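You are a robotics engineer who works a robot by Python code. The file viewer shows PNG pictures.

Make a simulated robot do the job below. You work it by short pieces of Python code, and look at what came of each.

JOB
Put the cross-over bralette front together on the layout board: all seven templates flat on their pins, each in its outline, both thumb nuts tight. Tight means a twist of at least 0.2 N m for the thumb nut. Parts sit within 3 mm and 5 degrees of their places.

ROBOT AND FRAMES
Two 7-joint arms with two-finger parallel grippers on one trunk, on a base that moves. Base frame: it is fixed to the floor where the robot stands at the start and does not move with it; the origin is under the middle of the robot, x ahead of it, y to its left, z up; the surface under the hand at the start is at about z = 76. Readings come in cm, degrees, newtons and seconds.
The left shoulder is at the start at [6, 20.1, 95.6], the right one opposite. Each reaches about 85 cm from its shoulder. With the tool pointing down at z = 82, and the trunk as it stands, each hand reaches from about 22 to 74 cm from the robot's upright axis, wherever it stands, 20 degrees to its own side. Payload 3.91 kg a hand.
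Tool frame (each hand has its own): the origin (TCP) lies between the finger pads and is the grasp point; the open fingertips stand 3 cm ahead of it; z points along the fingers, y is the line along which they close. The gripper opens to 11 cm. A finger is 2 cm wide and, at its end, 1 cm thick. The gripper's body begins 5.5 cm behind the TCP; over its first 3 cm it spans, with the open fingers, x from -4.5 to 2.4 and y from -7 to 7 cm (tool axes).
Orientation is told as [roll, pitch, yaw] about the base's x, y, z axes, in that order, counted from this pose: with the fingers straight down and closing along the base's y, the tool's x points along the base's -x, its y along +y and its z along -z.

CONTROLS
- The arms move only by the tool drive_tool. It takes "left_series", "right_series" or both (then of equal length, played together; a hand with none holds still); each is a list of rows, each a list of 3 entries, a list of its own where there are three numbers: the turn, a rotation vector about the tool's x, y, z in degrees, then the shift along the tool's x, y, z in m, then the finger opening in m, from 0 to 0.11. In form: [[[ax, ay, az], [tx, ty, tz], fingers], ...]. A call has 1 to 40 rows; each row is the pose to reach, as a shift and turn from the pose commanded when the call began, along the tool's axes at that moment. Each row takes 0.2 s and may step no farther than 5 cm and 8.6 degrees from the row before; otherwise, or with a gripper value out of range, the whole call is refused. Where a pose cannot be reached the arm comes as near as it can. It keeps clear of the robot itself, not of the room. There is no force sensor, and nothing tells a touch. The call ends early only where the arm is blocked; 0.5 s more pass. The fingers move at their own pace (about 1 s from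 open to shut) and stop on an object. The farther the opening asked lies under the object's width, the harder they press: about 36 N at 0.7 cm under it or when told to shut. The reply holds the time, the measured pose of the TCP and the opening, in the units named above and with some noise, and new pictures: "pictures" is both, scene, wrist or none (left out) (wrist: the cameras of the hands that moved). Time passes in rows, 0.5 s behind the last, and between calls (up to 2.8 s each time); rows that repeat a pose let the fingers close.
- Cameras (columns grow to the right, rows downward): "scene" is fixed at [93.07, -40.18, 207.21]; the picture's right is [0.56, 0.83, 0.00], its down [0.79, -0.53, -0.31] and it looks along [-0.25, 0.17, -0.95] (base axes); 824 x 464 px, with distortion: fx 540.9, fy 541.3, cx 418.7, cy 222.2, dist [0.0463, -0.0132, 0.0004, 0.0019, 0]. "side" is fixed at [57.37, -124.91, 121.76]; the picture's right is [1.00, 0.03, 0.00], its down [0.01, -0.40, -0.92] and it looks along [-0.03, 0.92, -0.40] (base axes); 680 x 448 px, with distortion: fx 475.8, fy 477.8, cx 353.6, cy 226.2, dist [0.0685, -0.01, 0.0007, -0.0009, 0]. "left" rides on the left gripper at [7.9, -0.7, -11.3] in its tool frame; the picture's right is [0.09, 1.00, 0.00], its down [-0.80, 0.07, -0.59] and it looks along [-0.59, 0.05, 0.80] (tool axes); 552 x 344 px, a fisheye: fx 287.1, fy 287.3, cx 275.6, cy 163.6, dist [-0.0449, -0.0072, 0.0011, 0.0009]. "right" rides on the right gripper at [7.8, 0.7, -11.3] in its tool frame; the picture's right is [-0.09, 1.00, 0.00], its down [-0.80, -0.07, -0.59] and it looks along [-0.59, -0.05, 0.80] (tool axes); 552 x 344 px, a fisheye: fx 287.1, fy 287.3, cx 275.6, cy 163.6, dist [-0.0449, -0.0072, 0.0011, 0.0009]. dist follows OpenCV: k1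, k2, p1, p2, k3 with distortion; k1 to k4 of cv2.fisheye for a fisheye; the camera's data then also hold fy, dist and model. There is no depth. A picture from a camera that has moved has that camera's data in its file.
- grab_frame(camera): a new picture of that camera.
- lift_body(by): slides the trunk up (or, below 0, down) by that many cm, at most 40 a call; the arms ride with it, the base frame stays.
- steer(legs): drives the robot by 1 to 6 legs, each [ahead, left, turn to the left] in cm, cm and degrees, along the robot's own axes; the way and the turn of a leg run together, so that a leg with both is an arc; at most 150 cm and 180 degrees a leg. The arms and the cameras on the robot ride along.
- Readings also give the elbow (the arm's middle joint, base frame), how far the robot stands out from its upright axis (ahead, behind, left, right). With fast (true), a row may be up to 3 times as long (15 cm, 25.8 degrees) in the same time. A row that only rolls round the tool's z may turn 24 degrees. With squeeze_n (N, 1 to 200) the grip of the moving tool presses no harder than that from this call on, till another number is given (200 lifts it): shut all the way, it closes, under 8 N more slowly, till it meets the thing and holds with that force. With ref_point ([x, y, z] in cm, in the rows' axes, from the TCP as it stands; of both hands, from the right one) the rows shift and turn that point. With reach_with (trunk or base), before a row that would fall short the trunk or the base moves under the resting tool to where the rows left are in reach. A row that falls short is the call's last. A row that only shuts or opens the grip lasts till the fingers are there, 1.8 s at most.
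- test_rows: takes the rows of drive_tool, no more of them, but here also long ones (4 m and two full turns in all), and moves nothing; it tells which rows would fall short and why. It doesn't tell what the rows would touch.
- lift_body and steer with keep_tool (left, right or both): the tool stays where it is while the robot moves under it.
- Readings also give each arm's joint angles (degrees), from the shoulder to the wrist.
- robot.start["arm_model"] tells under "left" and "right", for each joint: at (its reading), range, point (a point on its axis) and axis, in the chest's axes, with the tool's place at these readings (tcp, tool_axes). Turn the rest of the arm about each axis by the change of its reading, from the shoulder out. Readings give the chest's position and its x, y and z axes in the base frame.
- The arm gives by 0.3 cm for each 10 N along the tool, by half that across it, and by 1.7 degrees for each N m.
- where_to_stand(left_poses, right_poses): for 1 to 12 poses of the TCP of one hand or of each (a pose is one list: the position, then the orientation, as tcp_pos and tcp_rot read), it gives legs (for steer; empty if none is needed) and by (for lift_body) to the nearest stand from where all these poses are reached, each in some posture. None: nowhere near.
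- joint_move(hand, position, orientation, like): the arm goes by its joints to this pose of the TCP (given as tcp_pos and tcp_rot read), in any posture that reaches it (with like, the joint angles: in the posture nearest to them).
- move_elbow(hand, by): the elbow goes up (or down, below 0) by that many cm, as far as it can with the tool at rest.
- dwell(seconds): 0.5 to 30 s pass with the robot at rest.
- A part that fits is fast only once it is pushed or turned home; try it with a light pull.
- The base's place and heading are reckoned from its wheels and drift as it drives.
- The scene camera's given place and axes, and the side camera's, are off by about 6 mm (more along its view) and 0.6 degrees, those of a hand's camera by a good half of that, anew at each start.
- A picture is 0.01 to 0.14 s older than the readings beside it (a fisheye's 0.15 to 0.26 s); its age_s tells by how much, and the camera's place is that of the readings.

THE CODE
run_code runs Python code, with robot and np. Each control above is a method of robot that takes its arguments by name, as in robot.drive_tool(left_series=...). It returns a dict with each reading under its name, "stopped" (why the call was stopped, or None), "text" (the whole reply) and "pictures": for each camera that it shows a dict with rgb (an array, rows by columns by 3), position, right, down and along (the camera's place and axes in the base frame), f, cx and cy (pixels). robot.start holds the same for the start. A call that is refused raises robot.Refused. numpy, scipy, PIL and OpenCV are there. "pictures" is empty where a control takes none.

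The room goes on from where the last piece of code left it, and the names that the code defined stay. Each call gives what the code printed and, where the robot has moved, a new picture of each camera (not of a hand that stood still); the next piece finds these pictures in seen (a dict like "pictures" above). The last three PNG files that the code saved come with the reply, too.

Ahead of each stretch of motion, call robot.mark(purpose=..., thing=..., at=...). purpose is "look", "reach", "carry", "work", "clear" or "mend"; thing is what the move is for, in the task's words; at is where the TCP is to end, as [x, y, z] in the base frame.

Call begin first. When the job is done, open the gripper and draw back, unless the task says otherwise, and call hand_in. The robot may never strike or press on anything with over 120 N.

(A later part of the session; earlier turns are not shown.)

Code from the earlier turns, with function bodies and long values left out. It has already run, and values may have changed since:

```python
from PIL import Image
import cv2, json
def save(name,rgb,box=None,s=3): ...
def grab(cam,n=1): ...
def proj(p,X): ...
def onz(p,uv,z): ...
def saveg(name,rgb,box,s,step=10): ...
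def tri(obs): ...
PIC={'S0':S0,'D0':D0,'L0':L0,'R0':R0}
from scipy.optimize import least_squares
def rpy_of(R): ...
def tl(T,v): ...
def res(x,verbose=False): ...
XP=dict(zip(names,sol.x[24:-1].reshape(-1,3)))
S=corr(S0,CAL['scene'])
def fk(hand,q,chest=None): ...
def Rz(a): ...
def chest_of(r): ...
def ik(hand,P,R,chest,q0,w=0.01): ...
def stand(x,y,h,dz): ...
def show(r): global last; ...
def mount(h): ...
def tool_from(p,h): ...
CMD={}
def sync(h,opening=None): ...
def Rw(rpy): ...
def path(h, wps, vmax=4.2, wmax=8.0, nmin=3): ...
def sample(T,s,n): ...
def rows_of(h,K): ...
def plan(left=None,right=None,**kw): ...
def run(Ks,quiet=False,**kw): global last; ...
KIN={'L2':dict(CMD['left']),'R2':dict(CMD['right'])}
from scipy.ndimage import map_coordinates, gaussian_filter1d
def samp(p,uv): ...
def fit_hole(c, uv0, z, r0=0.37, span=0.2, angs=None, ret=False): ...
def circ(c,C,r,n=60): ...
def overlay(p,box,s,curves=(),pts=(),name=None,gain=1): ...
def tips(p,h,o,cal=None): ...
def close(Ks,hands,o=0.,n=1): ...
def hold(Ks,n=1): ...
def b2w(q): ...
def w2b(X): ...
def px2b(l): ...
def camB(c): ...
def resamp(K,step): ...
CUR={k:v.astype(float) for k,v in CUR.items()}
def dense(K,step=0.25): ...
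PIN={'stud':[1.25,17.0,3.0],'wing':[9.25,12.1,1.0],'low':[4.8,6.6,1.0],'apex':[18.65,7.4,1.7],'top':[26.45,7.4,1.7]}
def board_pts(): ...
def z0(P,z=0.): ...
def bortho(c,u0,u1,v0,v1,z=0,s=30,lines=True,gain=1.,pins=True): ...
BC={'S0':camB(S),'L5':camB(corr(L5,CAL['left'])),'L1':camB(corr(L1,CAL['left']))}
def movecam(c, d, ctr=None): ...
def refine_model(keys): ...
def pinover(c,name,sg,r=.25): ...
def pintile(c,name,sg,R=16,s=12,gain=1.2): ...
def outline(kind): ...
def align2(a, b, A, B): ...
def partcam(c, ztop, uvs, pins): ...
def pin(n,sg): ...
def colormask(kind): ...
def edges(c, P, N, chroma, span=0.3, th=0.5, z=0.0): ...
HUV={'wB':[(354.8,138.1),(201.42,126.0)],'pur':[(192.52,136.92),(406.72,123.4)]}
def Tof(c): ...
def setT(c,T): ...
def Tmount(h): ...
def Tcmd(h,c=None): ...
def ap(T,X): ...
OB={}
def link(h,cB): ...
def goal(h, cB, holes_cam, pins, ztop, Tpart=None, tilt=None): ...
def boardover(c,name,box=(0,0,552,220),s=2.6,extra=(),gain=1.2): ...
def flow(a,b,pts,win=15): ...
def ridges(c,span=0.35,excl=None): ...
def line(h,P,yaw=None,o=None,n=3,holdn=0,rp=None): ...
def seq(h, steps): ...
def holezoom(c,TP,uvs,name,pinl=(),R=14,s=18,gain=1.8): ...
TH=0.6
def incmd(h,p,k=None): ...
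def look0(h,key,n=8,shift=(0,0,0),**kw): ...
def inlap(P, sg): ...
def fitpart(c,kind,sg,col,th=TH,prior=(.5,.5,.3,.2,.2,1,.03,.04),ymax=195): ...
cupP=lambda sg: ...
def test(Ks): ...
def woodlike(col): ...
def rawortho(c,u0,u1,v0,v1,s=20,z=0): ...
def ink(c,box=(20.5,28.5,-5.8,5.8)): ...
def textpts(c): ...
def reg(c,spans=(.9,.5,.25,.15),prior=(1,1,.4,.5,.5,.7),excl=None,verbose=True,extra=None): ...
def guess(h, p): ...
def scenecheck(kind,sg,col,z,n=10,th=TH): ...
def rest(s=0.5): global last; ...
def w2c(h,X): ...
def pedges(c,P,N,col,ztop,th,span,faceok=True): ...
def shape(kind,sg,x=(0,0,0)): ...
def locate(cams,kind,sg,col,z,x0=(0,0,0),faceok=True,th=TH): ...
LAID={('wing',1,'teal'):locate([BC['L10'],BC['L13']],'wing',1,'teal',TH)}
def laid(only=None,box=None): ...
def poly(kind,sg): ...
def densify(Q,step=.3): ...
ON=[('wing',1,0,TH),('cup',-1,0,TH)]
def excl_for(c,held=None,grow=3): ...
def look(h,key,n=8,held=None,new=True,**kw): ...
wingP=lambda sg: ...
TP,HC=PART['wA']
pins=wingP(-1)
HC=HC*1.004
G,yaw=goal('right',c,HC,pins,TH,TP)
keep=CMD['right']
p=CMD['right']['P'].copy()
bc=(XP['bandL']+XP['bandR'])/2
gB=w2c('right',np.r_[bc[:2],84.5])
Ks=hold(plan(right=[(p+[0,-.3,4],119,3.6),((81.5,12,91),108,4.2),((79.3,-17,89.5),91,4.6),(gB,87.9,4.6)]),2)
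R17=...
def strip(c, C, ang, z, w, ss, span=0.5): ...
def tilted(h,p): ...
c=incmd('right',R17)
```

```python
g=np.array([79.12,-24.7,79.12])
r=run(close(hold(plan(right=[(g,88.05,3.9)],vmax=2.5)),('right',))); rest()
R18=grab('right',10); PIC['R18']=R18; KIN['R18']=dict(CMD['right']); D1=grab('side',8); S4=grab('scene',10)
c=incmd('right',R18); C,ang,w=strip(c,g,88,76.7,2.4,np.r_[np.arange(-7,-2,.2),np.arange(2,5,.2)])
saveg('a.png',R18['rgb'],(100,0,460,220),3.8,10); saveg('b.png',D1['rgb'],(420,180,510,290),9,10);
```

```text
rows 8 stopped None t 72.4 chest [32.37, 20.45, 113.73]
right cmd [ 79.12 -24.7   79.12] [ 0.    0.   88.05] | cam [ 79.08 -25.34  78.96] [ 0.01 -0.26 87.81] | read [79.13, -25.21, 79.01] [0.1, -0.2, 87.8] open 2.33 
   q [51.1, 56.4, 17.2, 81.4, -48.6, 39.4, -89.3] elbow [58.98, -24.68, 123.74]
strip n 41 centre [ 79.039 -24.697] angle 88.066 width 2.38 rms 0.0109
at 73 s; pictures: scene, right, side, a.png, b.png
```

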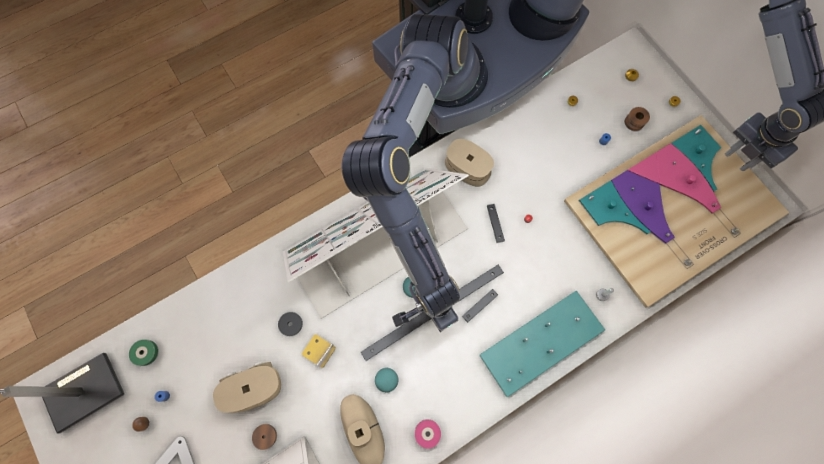

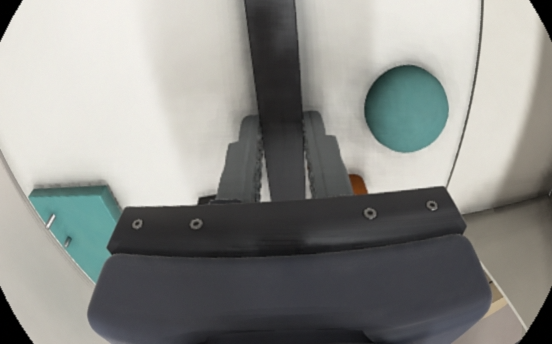

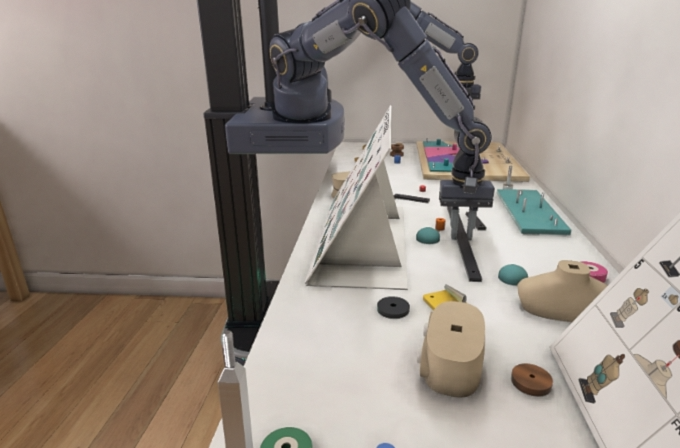

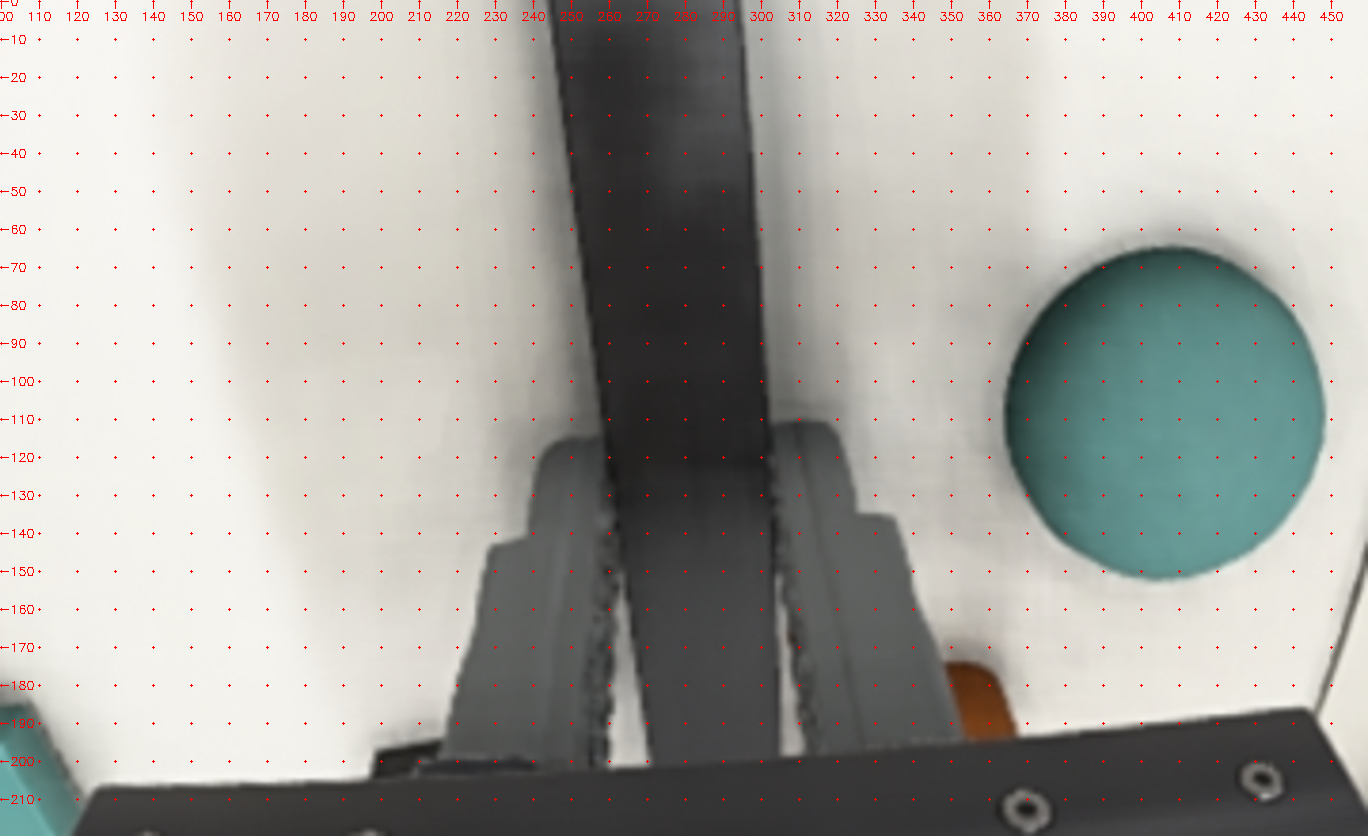

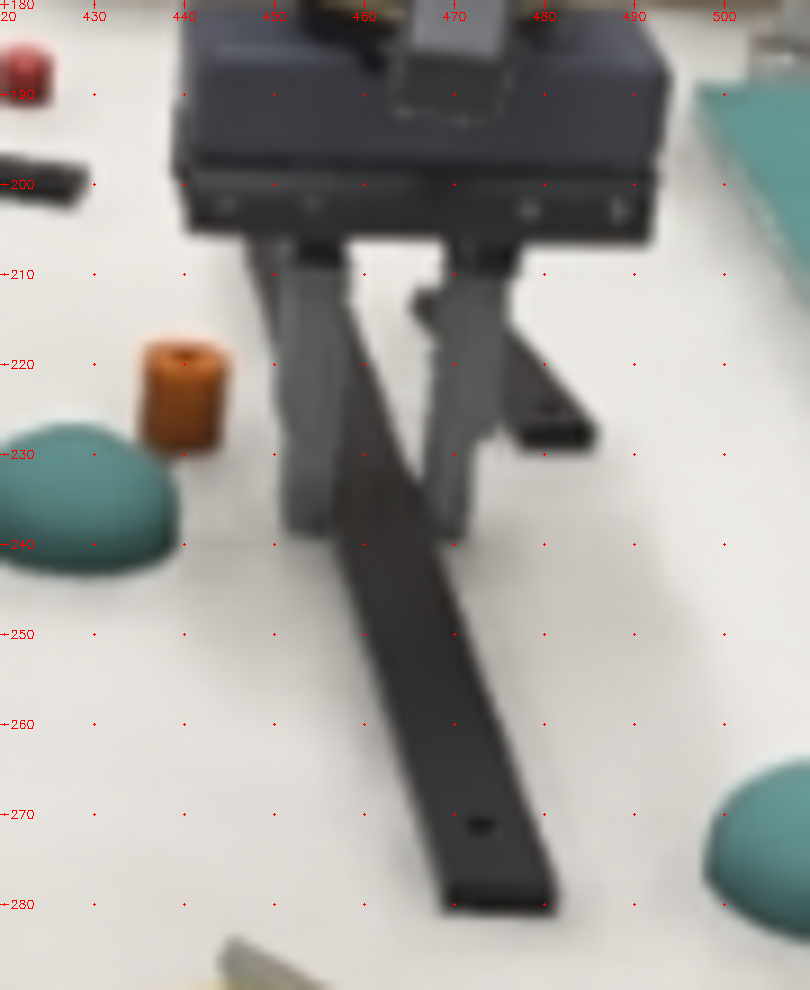

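```python
p=CMD['right']['P'].copy()
G=ap(OB['right'],[1.23,0,4.1+2.53])+[0.08,0,0]; print(G)
Ks=hold(plan(right=[(p+[0,.3,3.5],88.05,0),((78.8,-10,88),88,0),((78.8,G[1]-8,87.6),87.8,0),(G,87.8,0)],vmax=3.8),2)
robot.mark(purpose='carry',thing='band template',at=[float(v) for v in G-[0,0,2.7]])
if test(Ks):
    r=run(Ks); rest()
    R19=grab('right',10); PIC['R19']=R19; KIN['R19']=dict(CMD['right']); L18=grab('left',10); S5=grab('scene',12); D2=grab('side',10)
    c=incmd('right',R19); P_=CMD['right']['P']; C,ang,w=strip(c,P_,87.8,P_[2]-2.42,2.4,np.r_[np.arange(-7,-2,.2),np.arange(2,5,.2)])
    saveg('a.png',L18['rgb'],(60,0,260,130),7,10); save('b.png',R19['rgb'],(0,0,552,220),2.6)
```

```text
[78.83693143 40.33861979 84.32549175]
test: every row is in reach
rows 24 stopped None t 78.5 chest [32.18, 20.68, 113.67]
right cmd [78.84 40.34 84.33] [ 0.   0.  87.8] | cam [78.84 39.45 84.17] [ 0.16 -0.34 87.68] | read [78.85, 39.73, 84.21] [0.2, -0.1, 87.8] open 2.33 
   q [-25.6, 84.0, 20.0, 61.7, -46.3, 56.3, -20.2] elbow [68.79, 15.71, 122.08]
strip n 72 centre [78.759 40.342] angle 87.817 width 2.387 rms 0.011
at 79 s; pictures: scene, right, side, a.png, b.png
```

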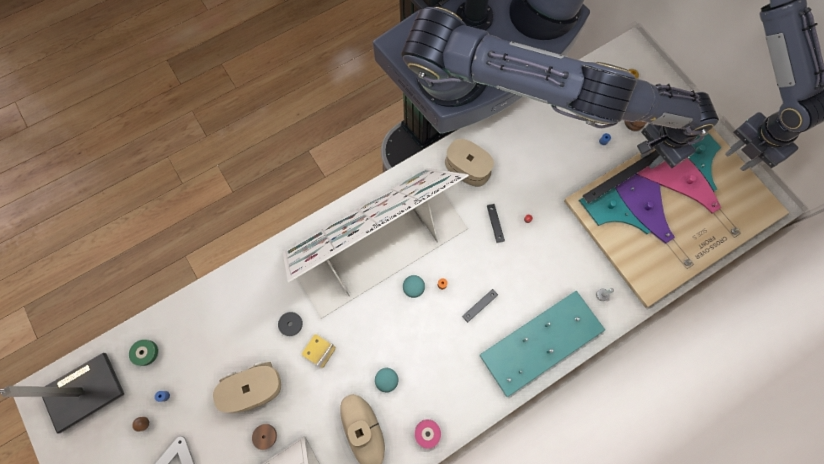

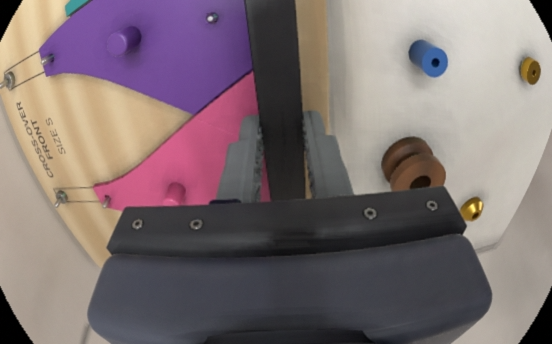

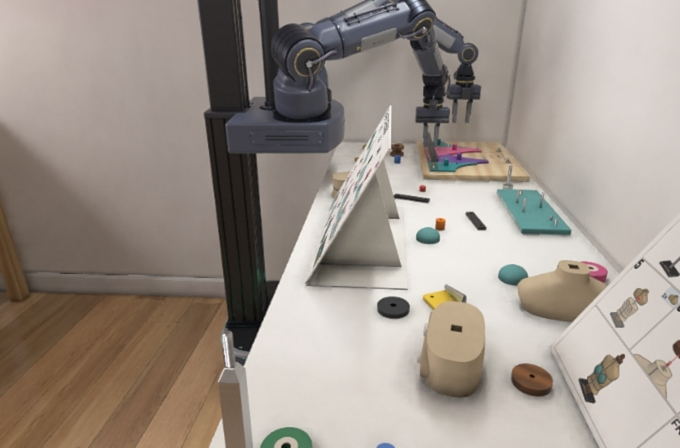

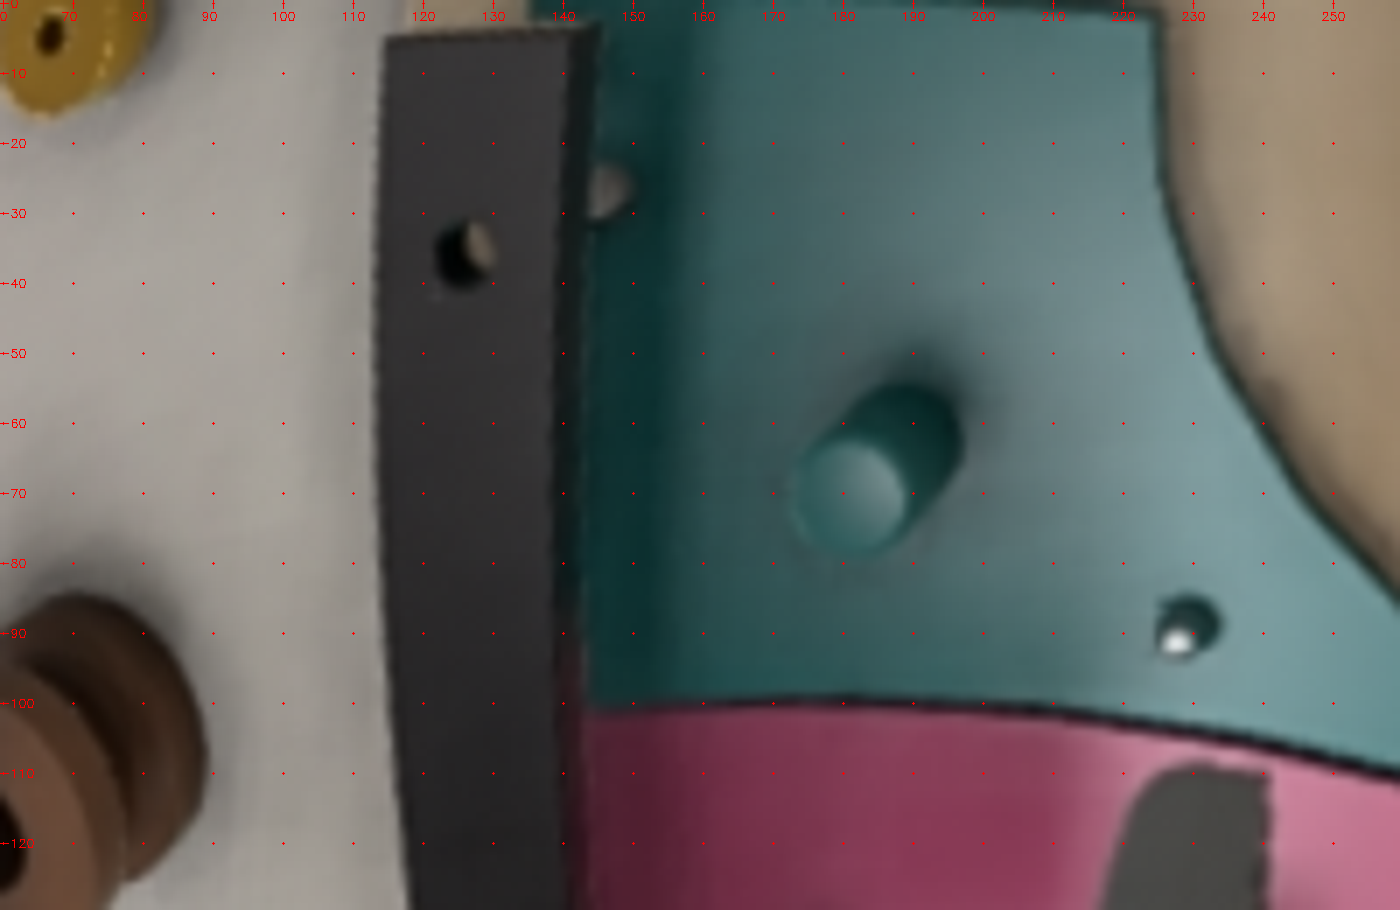

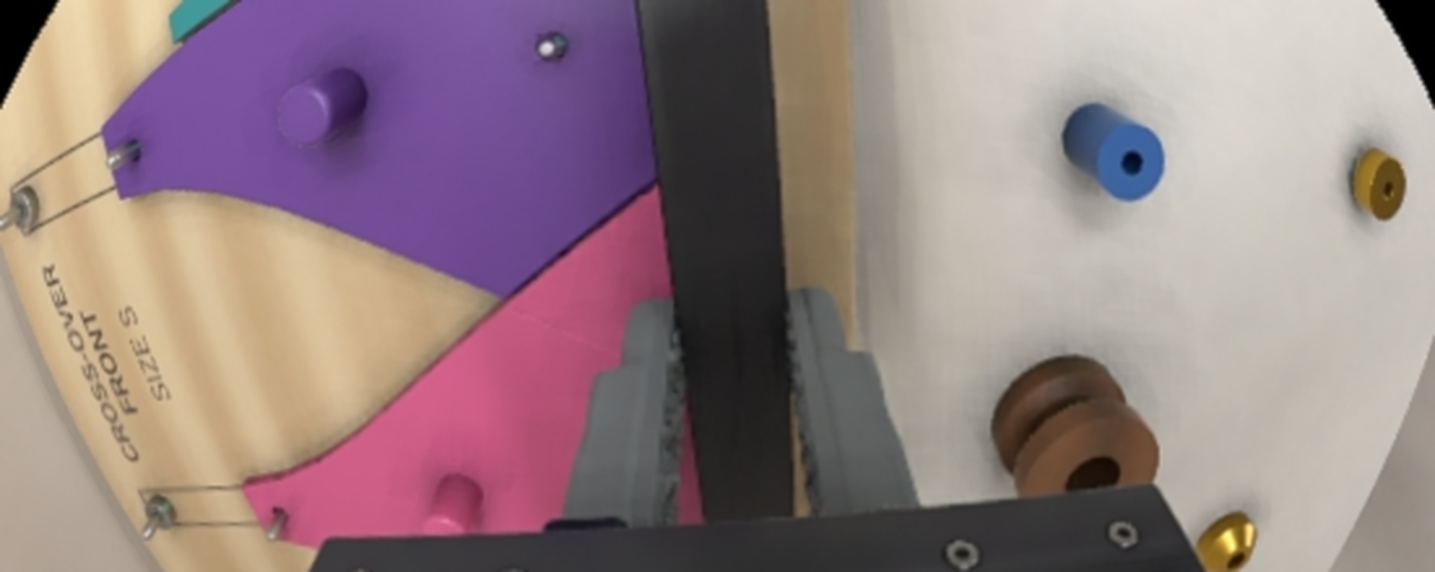

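```python
for k in (('wing',-1,'teal'),('cup',1,'pink'),('cup',-1,'purple')): LAID[k]=np.zeros(3)
LAID['wing',1,'teal']=np.array([0.01,-0.01,0.15])
def laid(only=None,held=None,wood=True):
    def f(c,sp):
        out=[]
        for (kind,sg,col),x in LAID.items():
            if only and (kind,sg) not in only: continue
            P,N,_=shape(kind,sg,x); I=outline(kind)[2]
            if kind=='cup': I=I[~inlap(outline(kind)[0]*[1,sg],sg)]
            k=(I!=3) if kind=='wing' else (I!=1)      # not the seams between wing and cup
            k&=P[:,0]>2.6
            out.append(pedges(c,P[k],N[k],col,TH,TH,sp,True))
        return np.vstack(out)
    return f
PIC['L18']=L18; KIN['L18']=dict(CMD['left'])
nob=lambda f:(lambda P,uv:f(P,uv))
cL=look('left','L18',new=False,extra=laid()); link('left',cL)
cR=look('right','R19',new=False,extra=laid()); Tt=link('right',cR)
boardover(cL,'a.png',extra=[(np.array([e[5:7],e[5:7]+.3]),(255,255,0)) for e in cL['E']],gain=1.5)
boardover(cR,'b.png',extra=[(np.array([e[5:7],e[5:7]+.3]),(255,255,0)) for e in cR['E']],gain=1.2)
zb=Tt[2,3]-2.52
C,ang,w=strip(cR,Tt[:3,3],90,zb,2.4,np.r_[np.arange(-7,-2,.2),np.arange(2,5,.2)])
print('axis u at studs R,L',[round(C[0]+(v-C[1])/np.tan(np.radians(ang)),3) for v in (-17,17)],'z',zb)
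uvh=fit_hole(cL,(126.2,35.8),zb)[0]
for z in (zb-.3,zb,zb+.3): print('left hole',onz(cL,uvh,z).round(3))
cs=setT(S5,Tof(BC['S0'])); Image.fromarray(np.hstack([bortho(cs,-3,6,-22,-8,z=zb,s=50),bortho(cL,-3,6,8,22,z=zb,s=50,gain=1.5)])).save('c.png')
```

```text
n 35 2 47 d [ 0.311  0.225 -0.026 -0.004  0.04  -0.621] sd [0.084 0.078 0.109 0.156 0.143 0.11 ] rms 0.027
left tool in board [12.96 13.73 12.14] [ -0.45  -0.21 -85.25] | board origin [77.62 40.17 77.86] heading -1.75
n 113 11 142 d [ 0.009 -0.279 -0.085  0.075  0.194  0.459] sd [0.037 0.035 0.034 0.075 0.086 0.064] rms 0.034
right tool in board [ 1.21 -0.26  6.55] [ 0.38 -0.28 90.39] | board origin [77.64 40.65 77.77] heading -2.59
strip n 71 centre [ 1.121 -0.258] angle 90.411 width 2.402 rms 0.01
axis u at studs R,L [np.float64(1.241), np.float64(0.997)] z 4.033998948712204
left hole [[ 1.057 17.065  3.734]]
left hole [[ 1.221 17.137  4.034]]
left hole [[ 1.385 17.208  4.334]]
at 79 s; pictures: a.png, b.png, c.png
```

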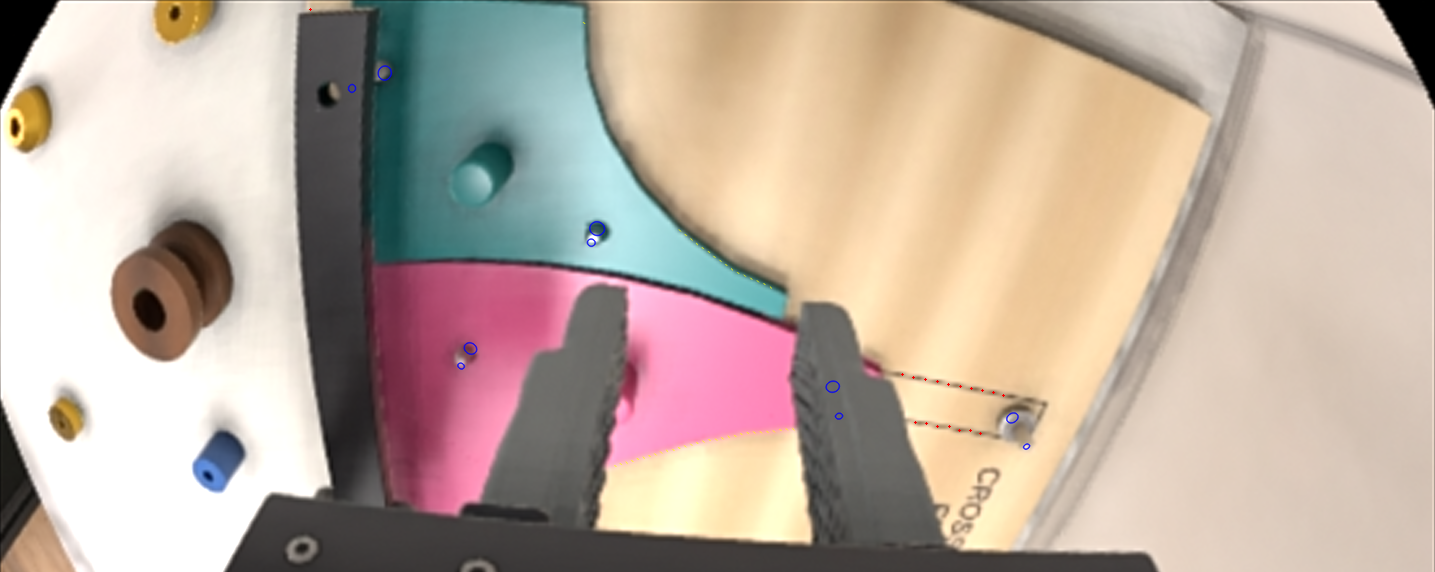

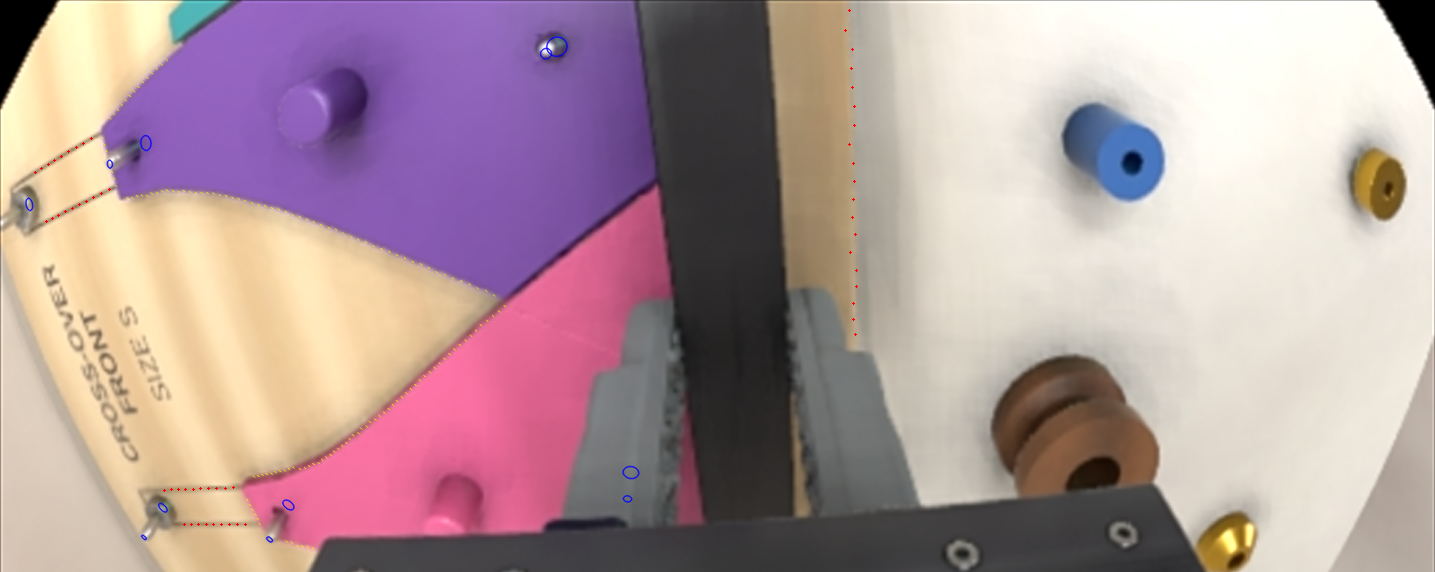

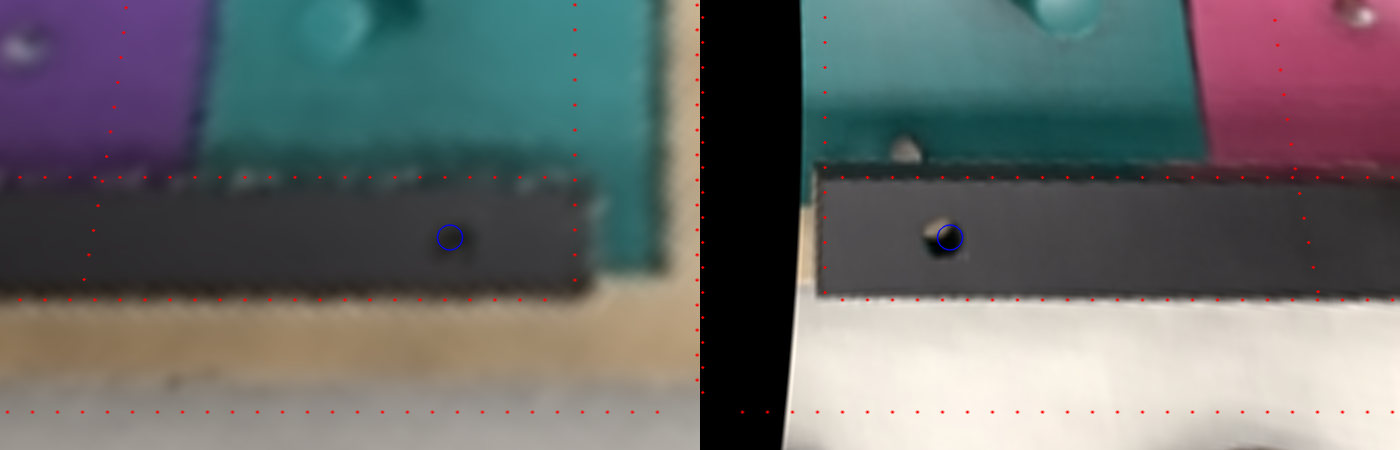

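```python
def seams(c,sp):
    out=[]; H,W=c['rgb'].shape[:2]
    p,n,_=dense(CUR['outer'],.3)
    sets=[(p*[1,sg],n*[1,sg]) for sg in (1,-1)]
    for P,N in sets:
        k=(P[:,0]>3)&(P[:,0]<15); P,N=P[k],N[k]; t=np.linspace(-1,1,61)*(sp+.3)
        uv=proj(c,z0(P[:,None]+N[:,None]*t[None,:,None],TH)); C=samp(c,uv)
        for i in range(len(P)):
            if uv[i,:,1].min()<2 or uv[i,:,1].max()>H-3 or uv[i,:,0].min()<2 or uv[i,:,0].max()>W-3: continue
            a,b=C[i,:5].mean(0),C[i,-5:].mean(0); sat=lambda q:(q.max()-q.min())/q.max()
            if sat(a)<.2 or sat(b)<.25 and sat(a)<.25 or min(sat(a),sat(b))<.15: continue
            g=C[i].mean(1); k_=np.argmin(gaussian_filter1d(g,1.5))
            if k_<10 or k_>50 or g[k_]>.75*min(a.mean(),b.mean()): continue
            lo=np.where(g[:k_]>(g[k_]+a.mean())/2)[0]; hi=np.where(g[k_:]>(g[k_]+b.mean())/2)[0]
            if not len(lo) or not len(hi): continue
            o=(t[lo[-1]]+t[k_+hi[0]])/2; out.append((*P[i],TH,*N[i],*proj(c,[*(P[i]+o*N[i]),TH]),.1,o))
    return np.array(out).reshape(-1,9)
def ptfeat(L):
    out=[]
    for X,uv,s in L: out+=[(*X,1,0,*uv,s,0),(*X,0,1,*uv,s,0)]
    return np.array(out).reshape(-1,9)
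def allfeat(pts=()):
    f0=laid()
    return lambda c,sp:np.vstack([f0(c,sp),seams(c,sp),ptfeat(pts)])
def pintiles(c,L,name,R=12,s=14,gain=1.4):
    T=[]
    for n,sg in L:
        u,v,h=PIN[n]; v*=sg; m=proj(c,[u,v,(h+TH)/2]); x,y=np.round(m).astype(int)
        a=overlay(c,(x-R,y-R,x+R,y+R),s,[circ(c,[u,v,TH],.35),(circ(c,[u,v,h-.05],.13),(0,0,255))],gain=gain); cv2.putText(a,'%s%d %d,%d'%(n,sg,x,y),(3,14),0,.5,(255,255,255),1); T.append(a)
    return np.hstack(T)
keep=CMD['left']; CMD['left']=KIN['L16']; link('left',BC['L16']); CMD['left']=keep
keep=CMD['right']; CMD['right']=KIN['R14']; link('right',BC['R14']); CMD['right']=keep
cL=look('left','L18',new=False,extra=allfeat()); link('left',cL)
cR=look('right','R19',new=False,extra=allfeat()); Tt=link('right',cR)
Image.fromarray(np.vstack([pintiles(cL,[('stud',1),('wing',1),('low',1),('top',1)],None),pintiles(cR,[('low',-1),('apex',-1),('apex',1),('top',1)],None,gain=1.1)])).save('a.png')
```

```text
left tool in board [10.51  6.58  5.32] [ -0.62  -0.   -87.18] | board origin [77.7  40.52 77.84] heading -2.37
right tool in board [  5.56 -14.07   7.11] [  0.22   0.11 121.58] | board origin [77.53 40.38 77.7 ] heading -2.13
n 36 2 84 d [ 0.142  0.033 -0.156  0.094 -0.157 -0.232] sd [0.082 0.067 0.096 0.155 0.142 0.095] rms 0.022
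left tool in board [12.89 13.57 12.  ] [ -0.25  -0.13 -84.86] | board origin [77.61 40.42 78.  ] heading -2.14
n 113 11 144 d [ 0.006 -0.277 -0.088  0.075  0.187  0.454] sd [0.037 0.034 0.033 0.075 0.085 0.064] rms 0.034
right tool in board [ 1.21 -0.26  6.55] [ 0.37 -0.28 90.39] | board origin [77.64 40.65 77.77] heading -2.59
at 79 s; pictures: a.png
```

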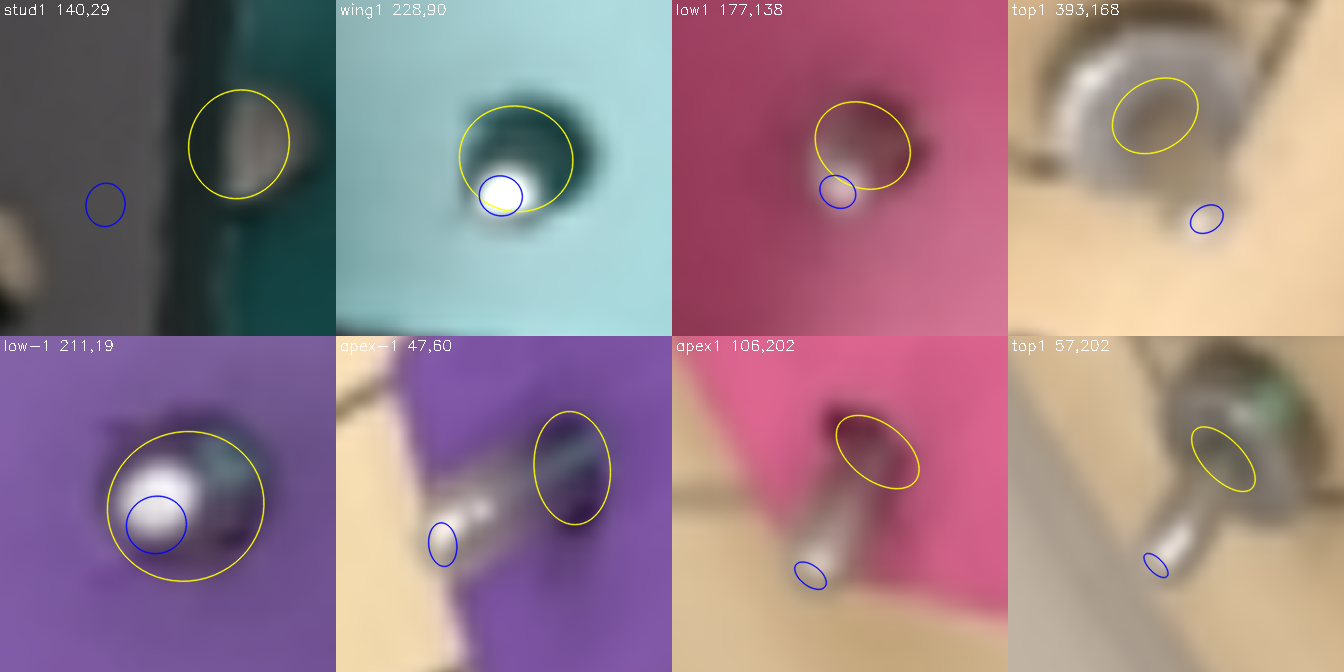

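```python
def darkspot(p,uv,r=3.5):
    im=p['f32'].mean(2); uv=np.array(uv,float)
    for i in range(4):
        x0,y0=np.round(uv).astype(int); ys,xs=np.mgrid[max(y0-7,0):y0+8,max(x0-7,0):x0+8]; g=im[ys,xs]; d=np.hypot(xs-uv[0],ys-uv[1])
        bg=np.median(g[(d>r)&(d<r+1.5)]); w=np.maximum(bg-g-.35*(bg-g[d<r].min()),0)*(d<r); uv=np.array([(w*xs).sum(),(w*ys).sum()])/w.sum()
    return uv
LM={}
for nm,keys in (('blue',['L15','L16','R8','R9','R10','R11','L18']),('nut2',['L5','L6','L7','L8','L9','L10','L18']),('nut1',['L18','R19'])):
    X=w2b(XP[nm]); obs=[]
    for k in keys:
        uv=darkspot(BC[k],proj(BC[k],X),4 if nm=='blue' or k in('L6','L7','L8','L9','L10') else 2.5); obs.append((BC[k],uv))
    LM[nm]=tri(obs)[0]; print(nm,tri(obs),X.round(2))
ptsL=[((1.25,17,TH),(145.6,26.75),.04),((9.2,12.11,TH),(229.3,88.5),.04),((4.8,6.62,TH),(178.8,135.75),.05),(LM['blue'],darkspot(cL,proj(cL,LM['blue']),2.5),.08)]
ptsR=[((4.8,-6.62,TH),(211.7,17.5),.025),(LM['blue'],darkspot(cR,proj(cR,LM['blue']),5.5),.03)]
cL=look('left','L18',new=False,extra=allfeat(ptsL)); cR=look('right','R19',new=False,extra=allfeat(ptsR)); Tt=link('right',cR)
for c_,L_ in ((cL,ptsL),(cR,ptsR)): print([(onz(c_,uv,X[2])[0,:2]-X[:2]).round(3).tolist() for X,uv,s in L_])
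zb=Tt[2,3]-2.52
C,ang,w=strip(cR,Tt[:3,3],90,zb,2.4,np.r_[np.arange(-7,-2,.2),np.arange(2,5,.2)])
print('axis u at studs R,L',[round(C[0]+(v-C[1])/np.tan(np.radians(ang)),3) for v in (-17,17)],'z',zb)
for z in (zb-.3,zb,zb+.3): print('left hole',onz(cL,uvh,z).round(3))
# edges of the band as the left camera and the scene camera see them
def bandedge(c,u0,z,vs,sgn,span=.5):
    t=np.linspace(-1,1,61)*span; out=[]
    for v in vs:
        g=samp(c,proj(c,np.c_[u0+sgn*t,np.full(61,v),np.full(61,z)])).mean(1); dg=np.maximum(np.gradient(gaussian_filter1d(g,1)),0); k=np.argmax(dg); lo,hi=max(k-9,0),min(k+10,61)
        ww=np.maximum(dg[lo:hi]-.4*dg[k],0); out.append(u0+sgn*(ww@t[lo:hi]/ww.sum()))
    out=np.array(out); p_=np.polyfit(vs,out,1); return p_,(out-np.polyval(p_,vs)).std()
p_,e=bandedge(cL,0,zb,np.arange(2,19,.3),-1); print('L near edge u at v=0,17',np.polyval(p_,[0,17]).round(3),e)
p_,e=bandedge(cs,0,zb,np.arange(-19,-6,.3),-1,.8); print('scene near edge u at v=-17,-7',np.polyval(p_,[-17,-7]).round(3),e)
print('scene right hole',[onz(cs,darkspot(cs,proj(cs,[1.25,-17.05,zb]),2.2),z)[0].round(2) for z in (zb,zb-.3)])
```

```text
blue (array([-10.09,  -3.08,   0.45]), [0.08, 0.1, 0.07, 0.09, 0.09, 0.1, 0.22]) [-9.97 -3.19  0.49]
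nut2 (array([-9.2 , 19.5 , -0.65]), [0.01, 0.01, 0.01, 0.04, 0.03, 0.04, 0.12]) [-9.13 19.21 -0.54]
nut1 (array([-24.14,  -3.32,  -0.97]), [0.14, 0.14]) [-23.61  -3.27  -0.55]
n 36 2 92 d [-0.048  0.031  0.077  0.047 -0.048  0.017] sd [0.068 0.055 0.061 0.147 0.112 0.077] rms 0.021
n 111 11 148 d [ 0.038 -0.012 -0.013  0.08   0.183 -0.012] sd [0.03  0.031 0.023 0.074 0.064 0.056] rms 0.036
right tool in board [ 1.22 -0.25  6.55] [ 0.37 -0.29 90.38] | board origin [77.63 40.64 77.78] heading -2.58
[[0.002, 0.017], [0.011, 0.043], [-0.013, -0.002], [0.051, 0.205]]
[[-0.008, -0.073], [-0.002, -0.149]]
strip n 71 centre [ 1.123 -0.251] angle 90.393 width 2.402 rms 0.01
axis u at studs R,L [np.float64(1.238), np.float64(1.005)] z 4.027743531572099
left hole [[ 0.976 16.883  3.728]]
left hole [[ 1.139 16.955  4.028]]
left hole [[ 1.302 17.028  4.328]]
L near edge u at v=0,17 [-0.027 -0.054] 0.012134127204989844
scene near edge u at v=-17,-7 [-0.007 -0.022] 0.019575776006399946
scene right hole [array([  1.15, -17.09,   4.03]), array([  1.11, -16.94,   3.73])]
at 79 s; pictures: none, as the robot has not moved
```

```python
p=CMD['right']['P'].copy(); g0=p+[0.095,0.035,-.25]; y=CMD['right']['rpy'][2]-0.15
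r=run(seq('right',[(g0,y,None,2),(g0-[0,0,1.25],y,None,4),(g0-[0,0,1.25],y,None,2)]))
L19=grab('left',10); S6=grab('scene',10); D3=grab('side',10)
cR=look('right','R20',extra=allfeat()); Tt=link('right',cR); zb=Tt[2,3]-2.52
C,ang,w=strip(cR,Tt[:3,3],90,zb,2.4,np.r_[np.arange(-7,-2,.2),np.arange(2,5,.2)])
cl=setT(L19,Tof(cL)); cs=setT(S6,Tof(BC['S0']))
Image.fromarray(np.hstack([bortho(cs,-3,6,-22,-8,z=zb,s=50,gain=1.3,pins=False),bortho(cl,-3,6,8,22,z=zb,s=50,gain=1.5,pins=False)])).save('c.png')
save('a.png',D3['rgb'],(410,130,480,185),16)
```

```text
rows 8 stopped None t 80.7 chest [32.17, 20.69, 113.67]
right cmd [78.93 40.37 82.83] [ 0.    0.   87.65] | cam [78.95 39.75 82.77] [ 0.21 -0.31 87.79] | read [79.08, 39.77, 82.58] [0.2, -0.1, 87.8] open 2.33 
   q [-25.5, 85.9, 19.4, 60.5, -46.5, 55.4, -20.5] elbow [68.7, 15.68, 121.12]
n 104 11 144 d [ 0.126 -0.019  0.026  0.134  0.207  0.21 ] sd [0.033 0.032 0.032 0.071 0.08  0.064] rms 0.033
right tool in board [ 1.36 -0.2   5.09] [ 0.41 -0.34 90.43] | board origin [77.58 40.64 77.73] heading -2.78
strip n 71 centre [ 1.266 -0.202] angle 90.425 width 2.413 rms 0.0102
at 81 s; pictures: scene, right, side, c.png, a.png
```

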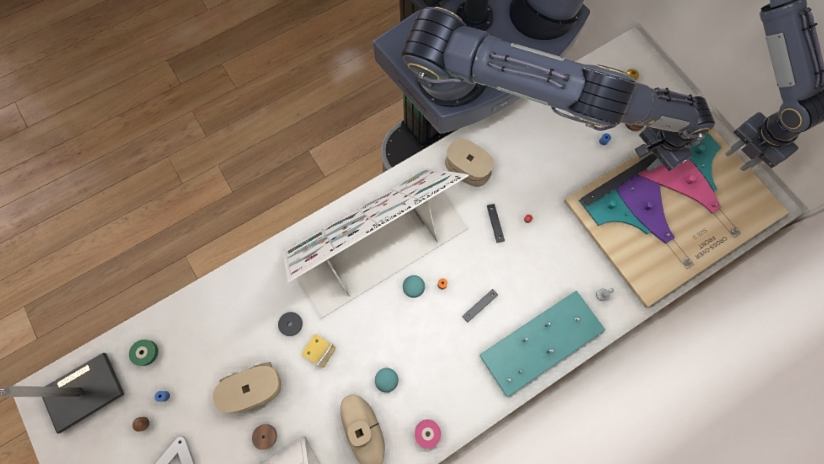

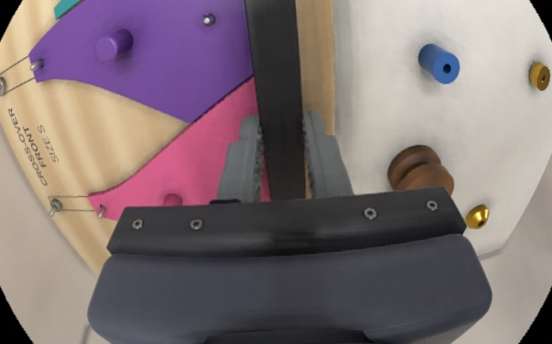

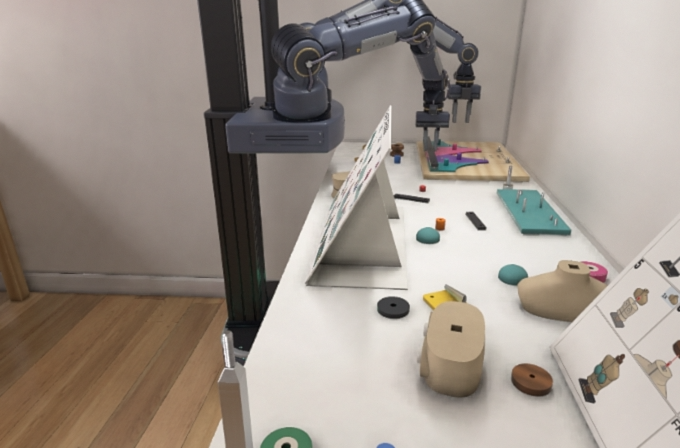

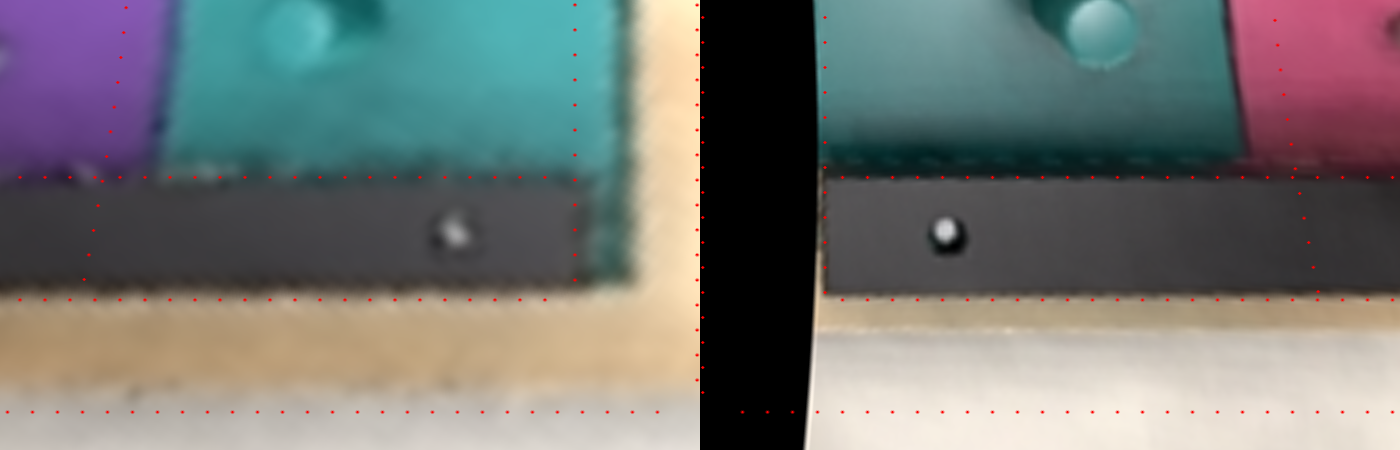

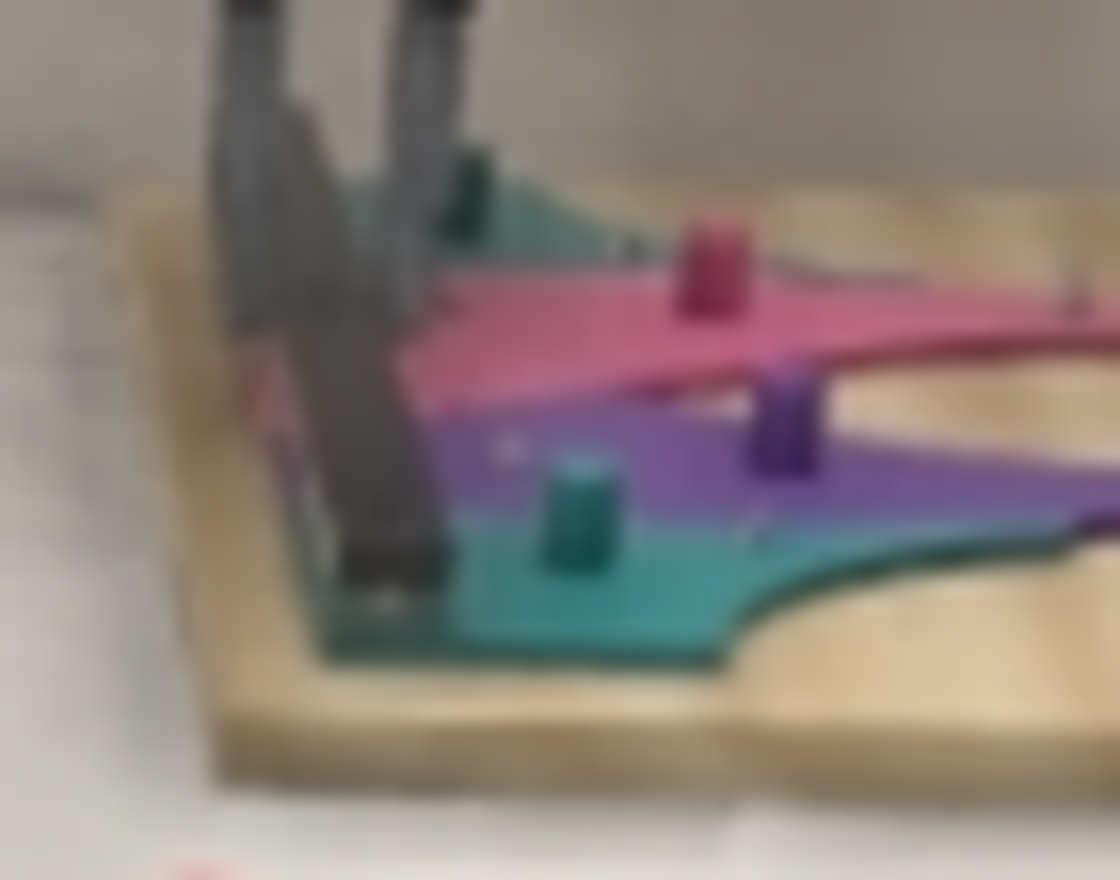

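```python
p=CMD['right']['P'].copy()
r=run(line('right',p+[-0.04,0,-1.22],None,n=4,holdn=2))
L20=grab('left',10); S7=grab('scene',10); D4=grab('side',10)
cR=look('right','R21',extra=allfeat()); Tt=link('right',cR); zb=Tt[2,3]-2.52; print(zb)
cl=setT(L20,Tof(cL)); cs=setT(S7,Tof(BC['S0']))
Image.fromarray(np.hstack([bortho(cs,-3,6,-22,-8,z=1.4,s=50,gain=1.3,pins=False),bortho(cl,-3,6,8,22,z=1.4,s=50,gain=1.5,pins=False)])).save('c.png')
save('a.png',D4['rgb'],(410,130,480,185),12)
```

```text
rows 6 stopped None t 82.0 chest [32.15, 20.67, 113.68]
right cmd [78.89 40.37 81.61] [ 0.    0.   87.65] | cam [78.97 39.63 81.68] [ 0.11 -0.36 87.57] | read [78.94, 39.91, 81.63] [0.1, -0.1, 87.6] open 2.33 
   q [-25.5, 87.3, 19.0, 59.6, -46.7, 54.6, -20.4] elbow [68.81, 16.0, 119.88]
n 91 10 148 d [-0.008  0.005  0.062  0.196  0.219 -0.191] sd [0.032 0.032 0.027 0.07  0.073 0.065] rms 0.037
right tool in board [ 1.3  -0.16  3.96] [ 0.32 -0.43 90.24] | board origin [77.6  40.59 77.65] heading -2.59
1.439237307349051
at 82 s; pictures: scene, right, side, c.png, a.png
```

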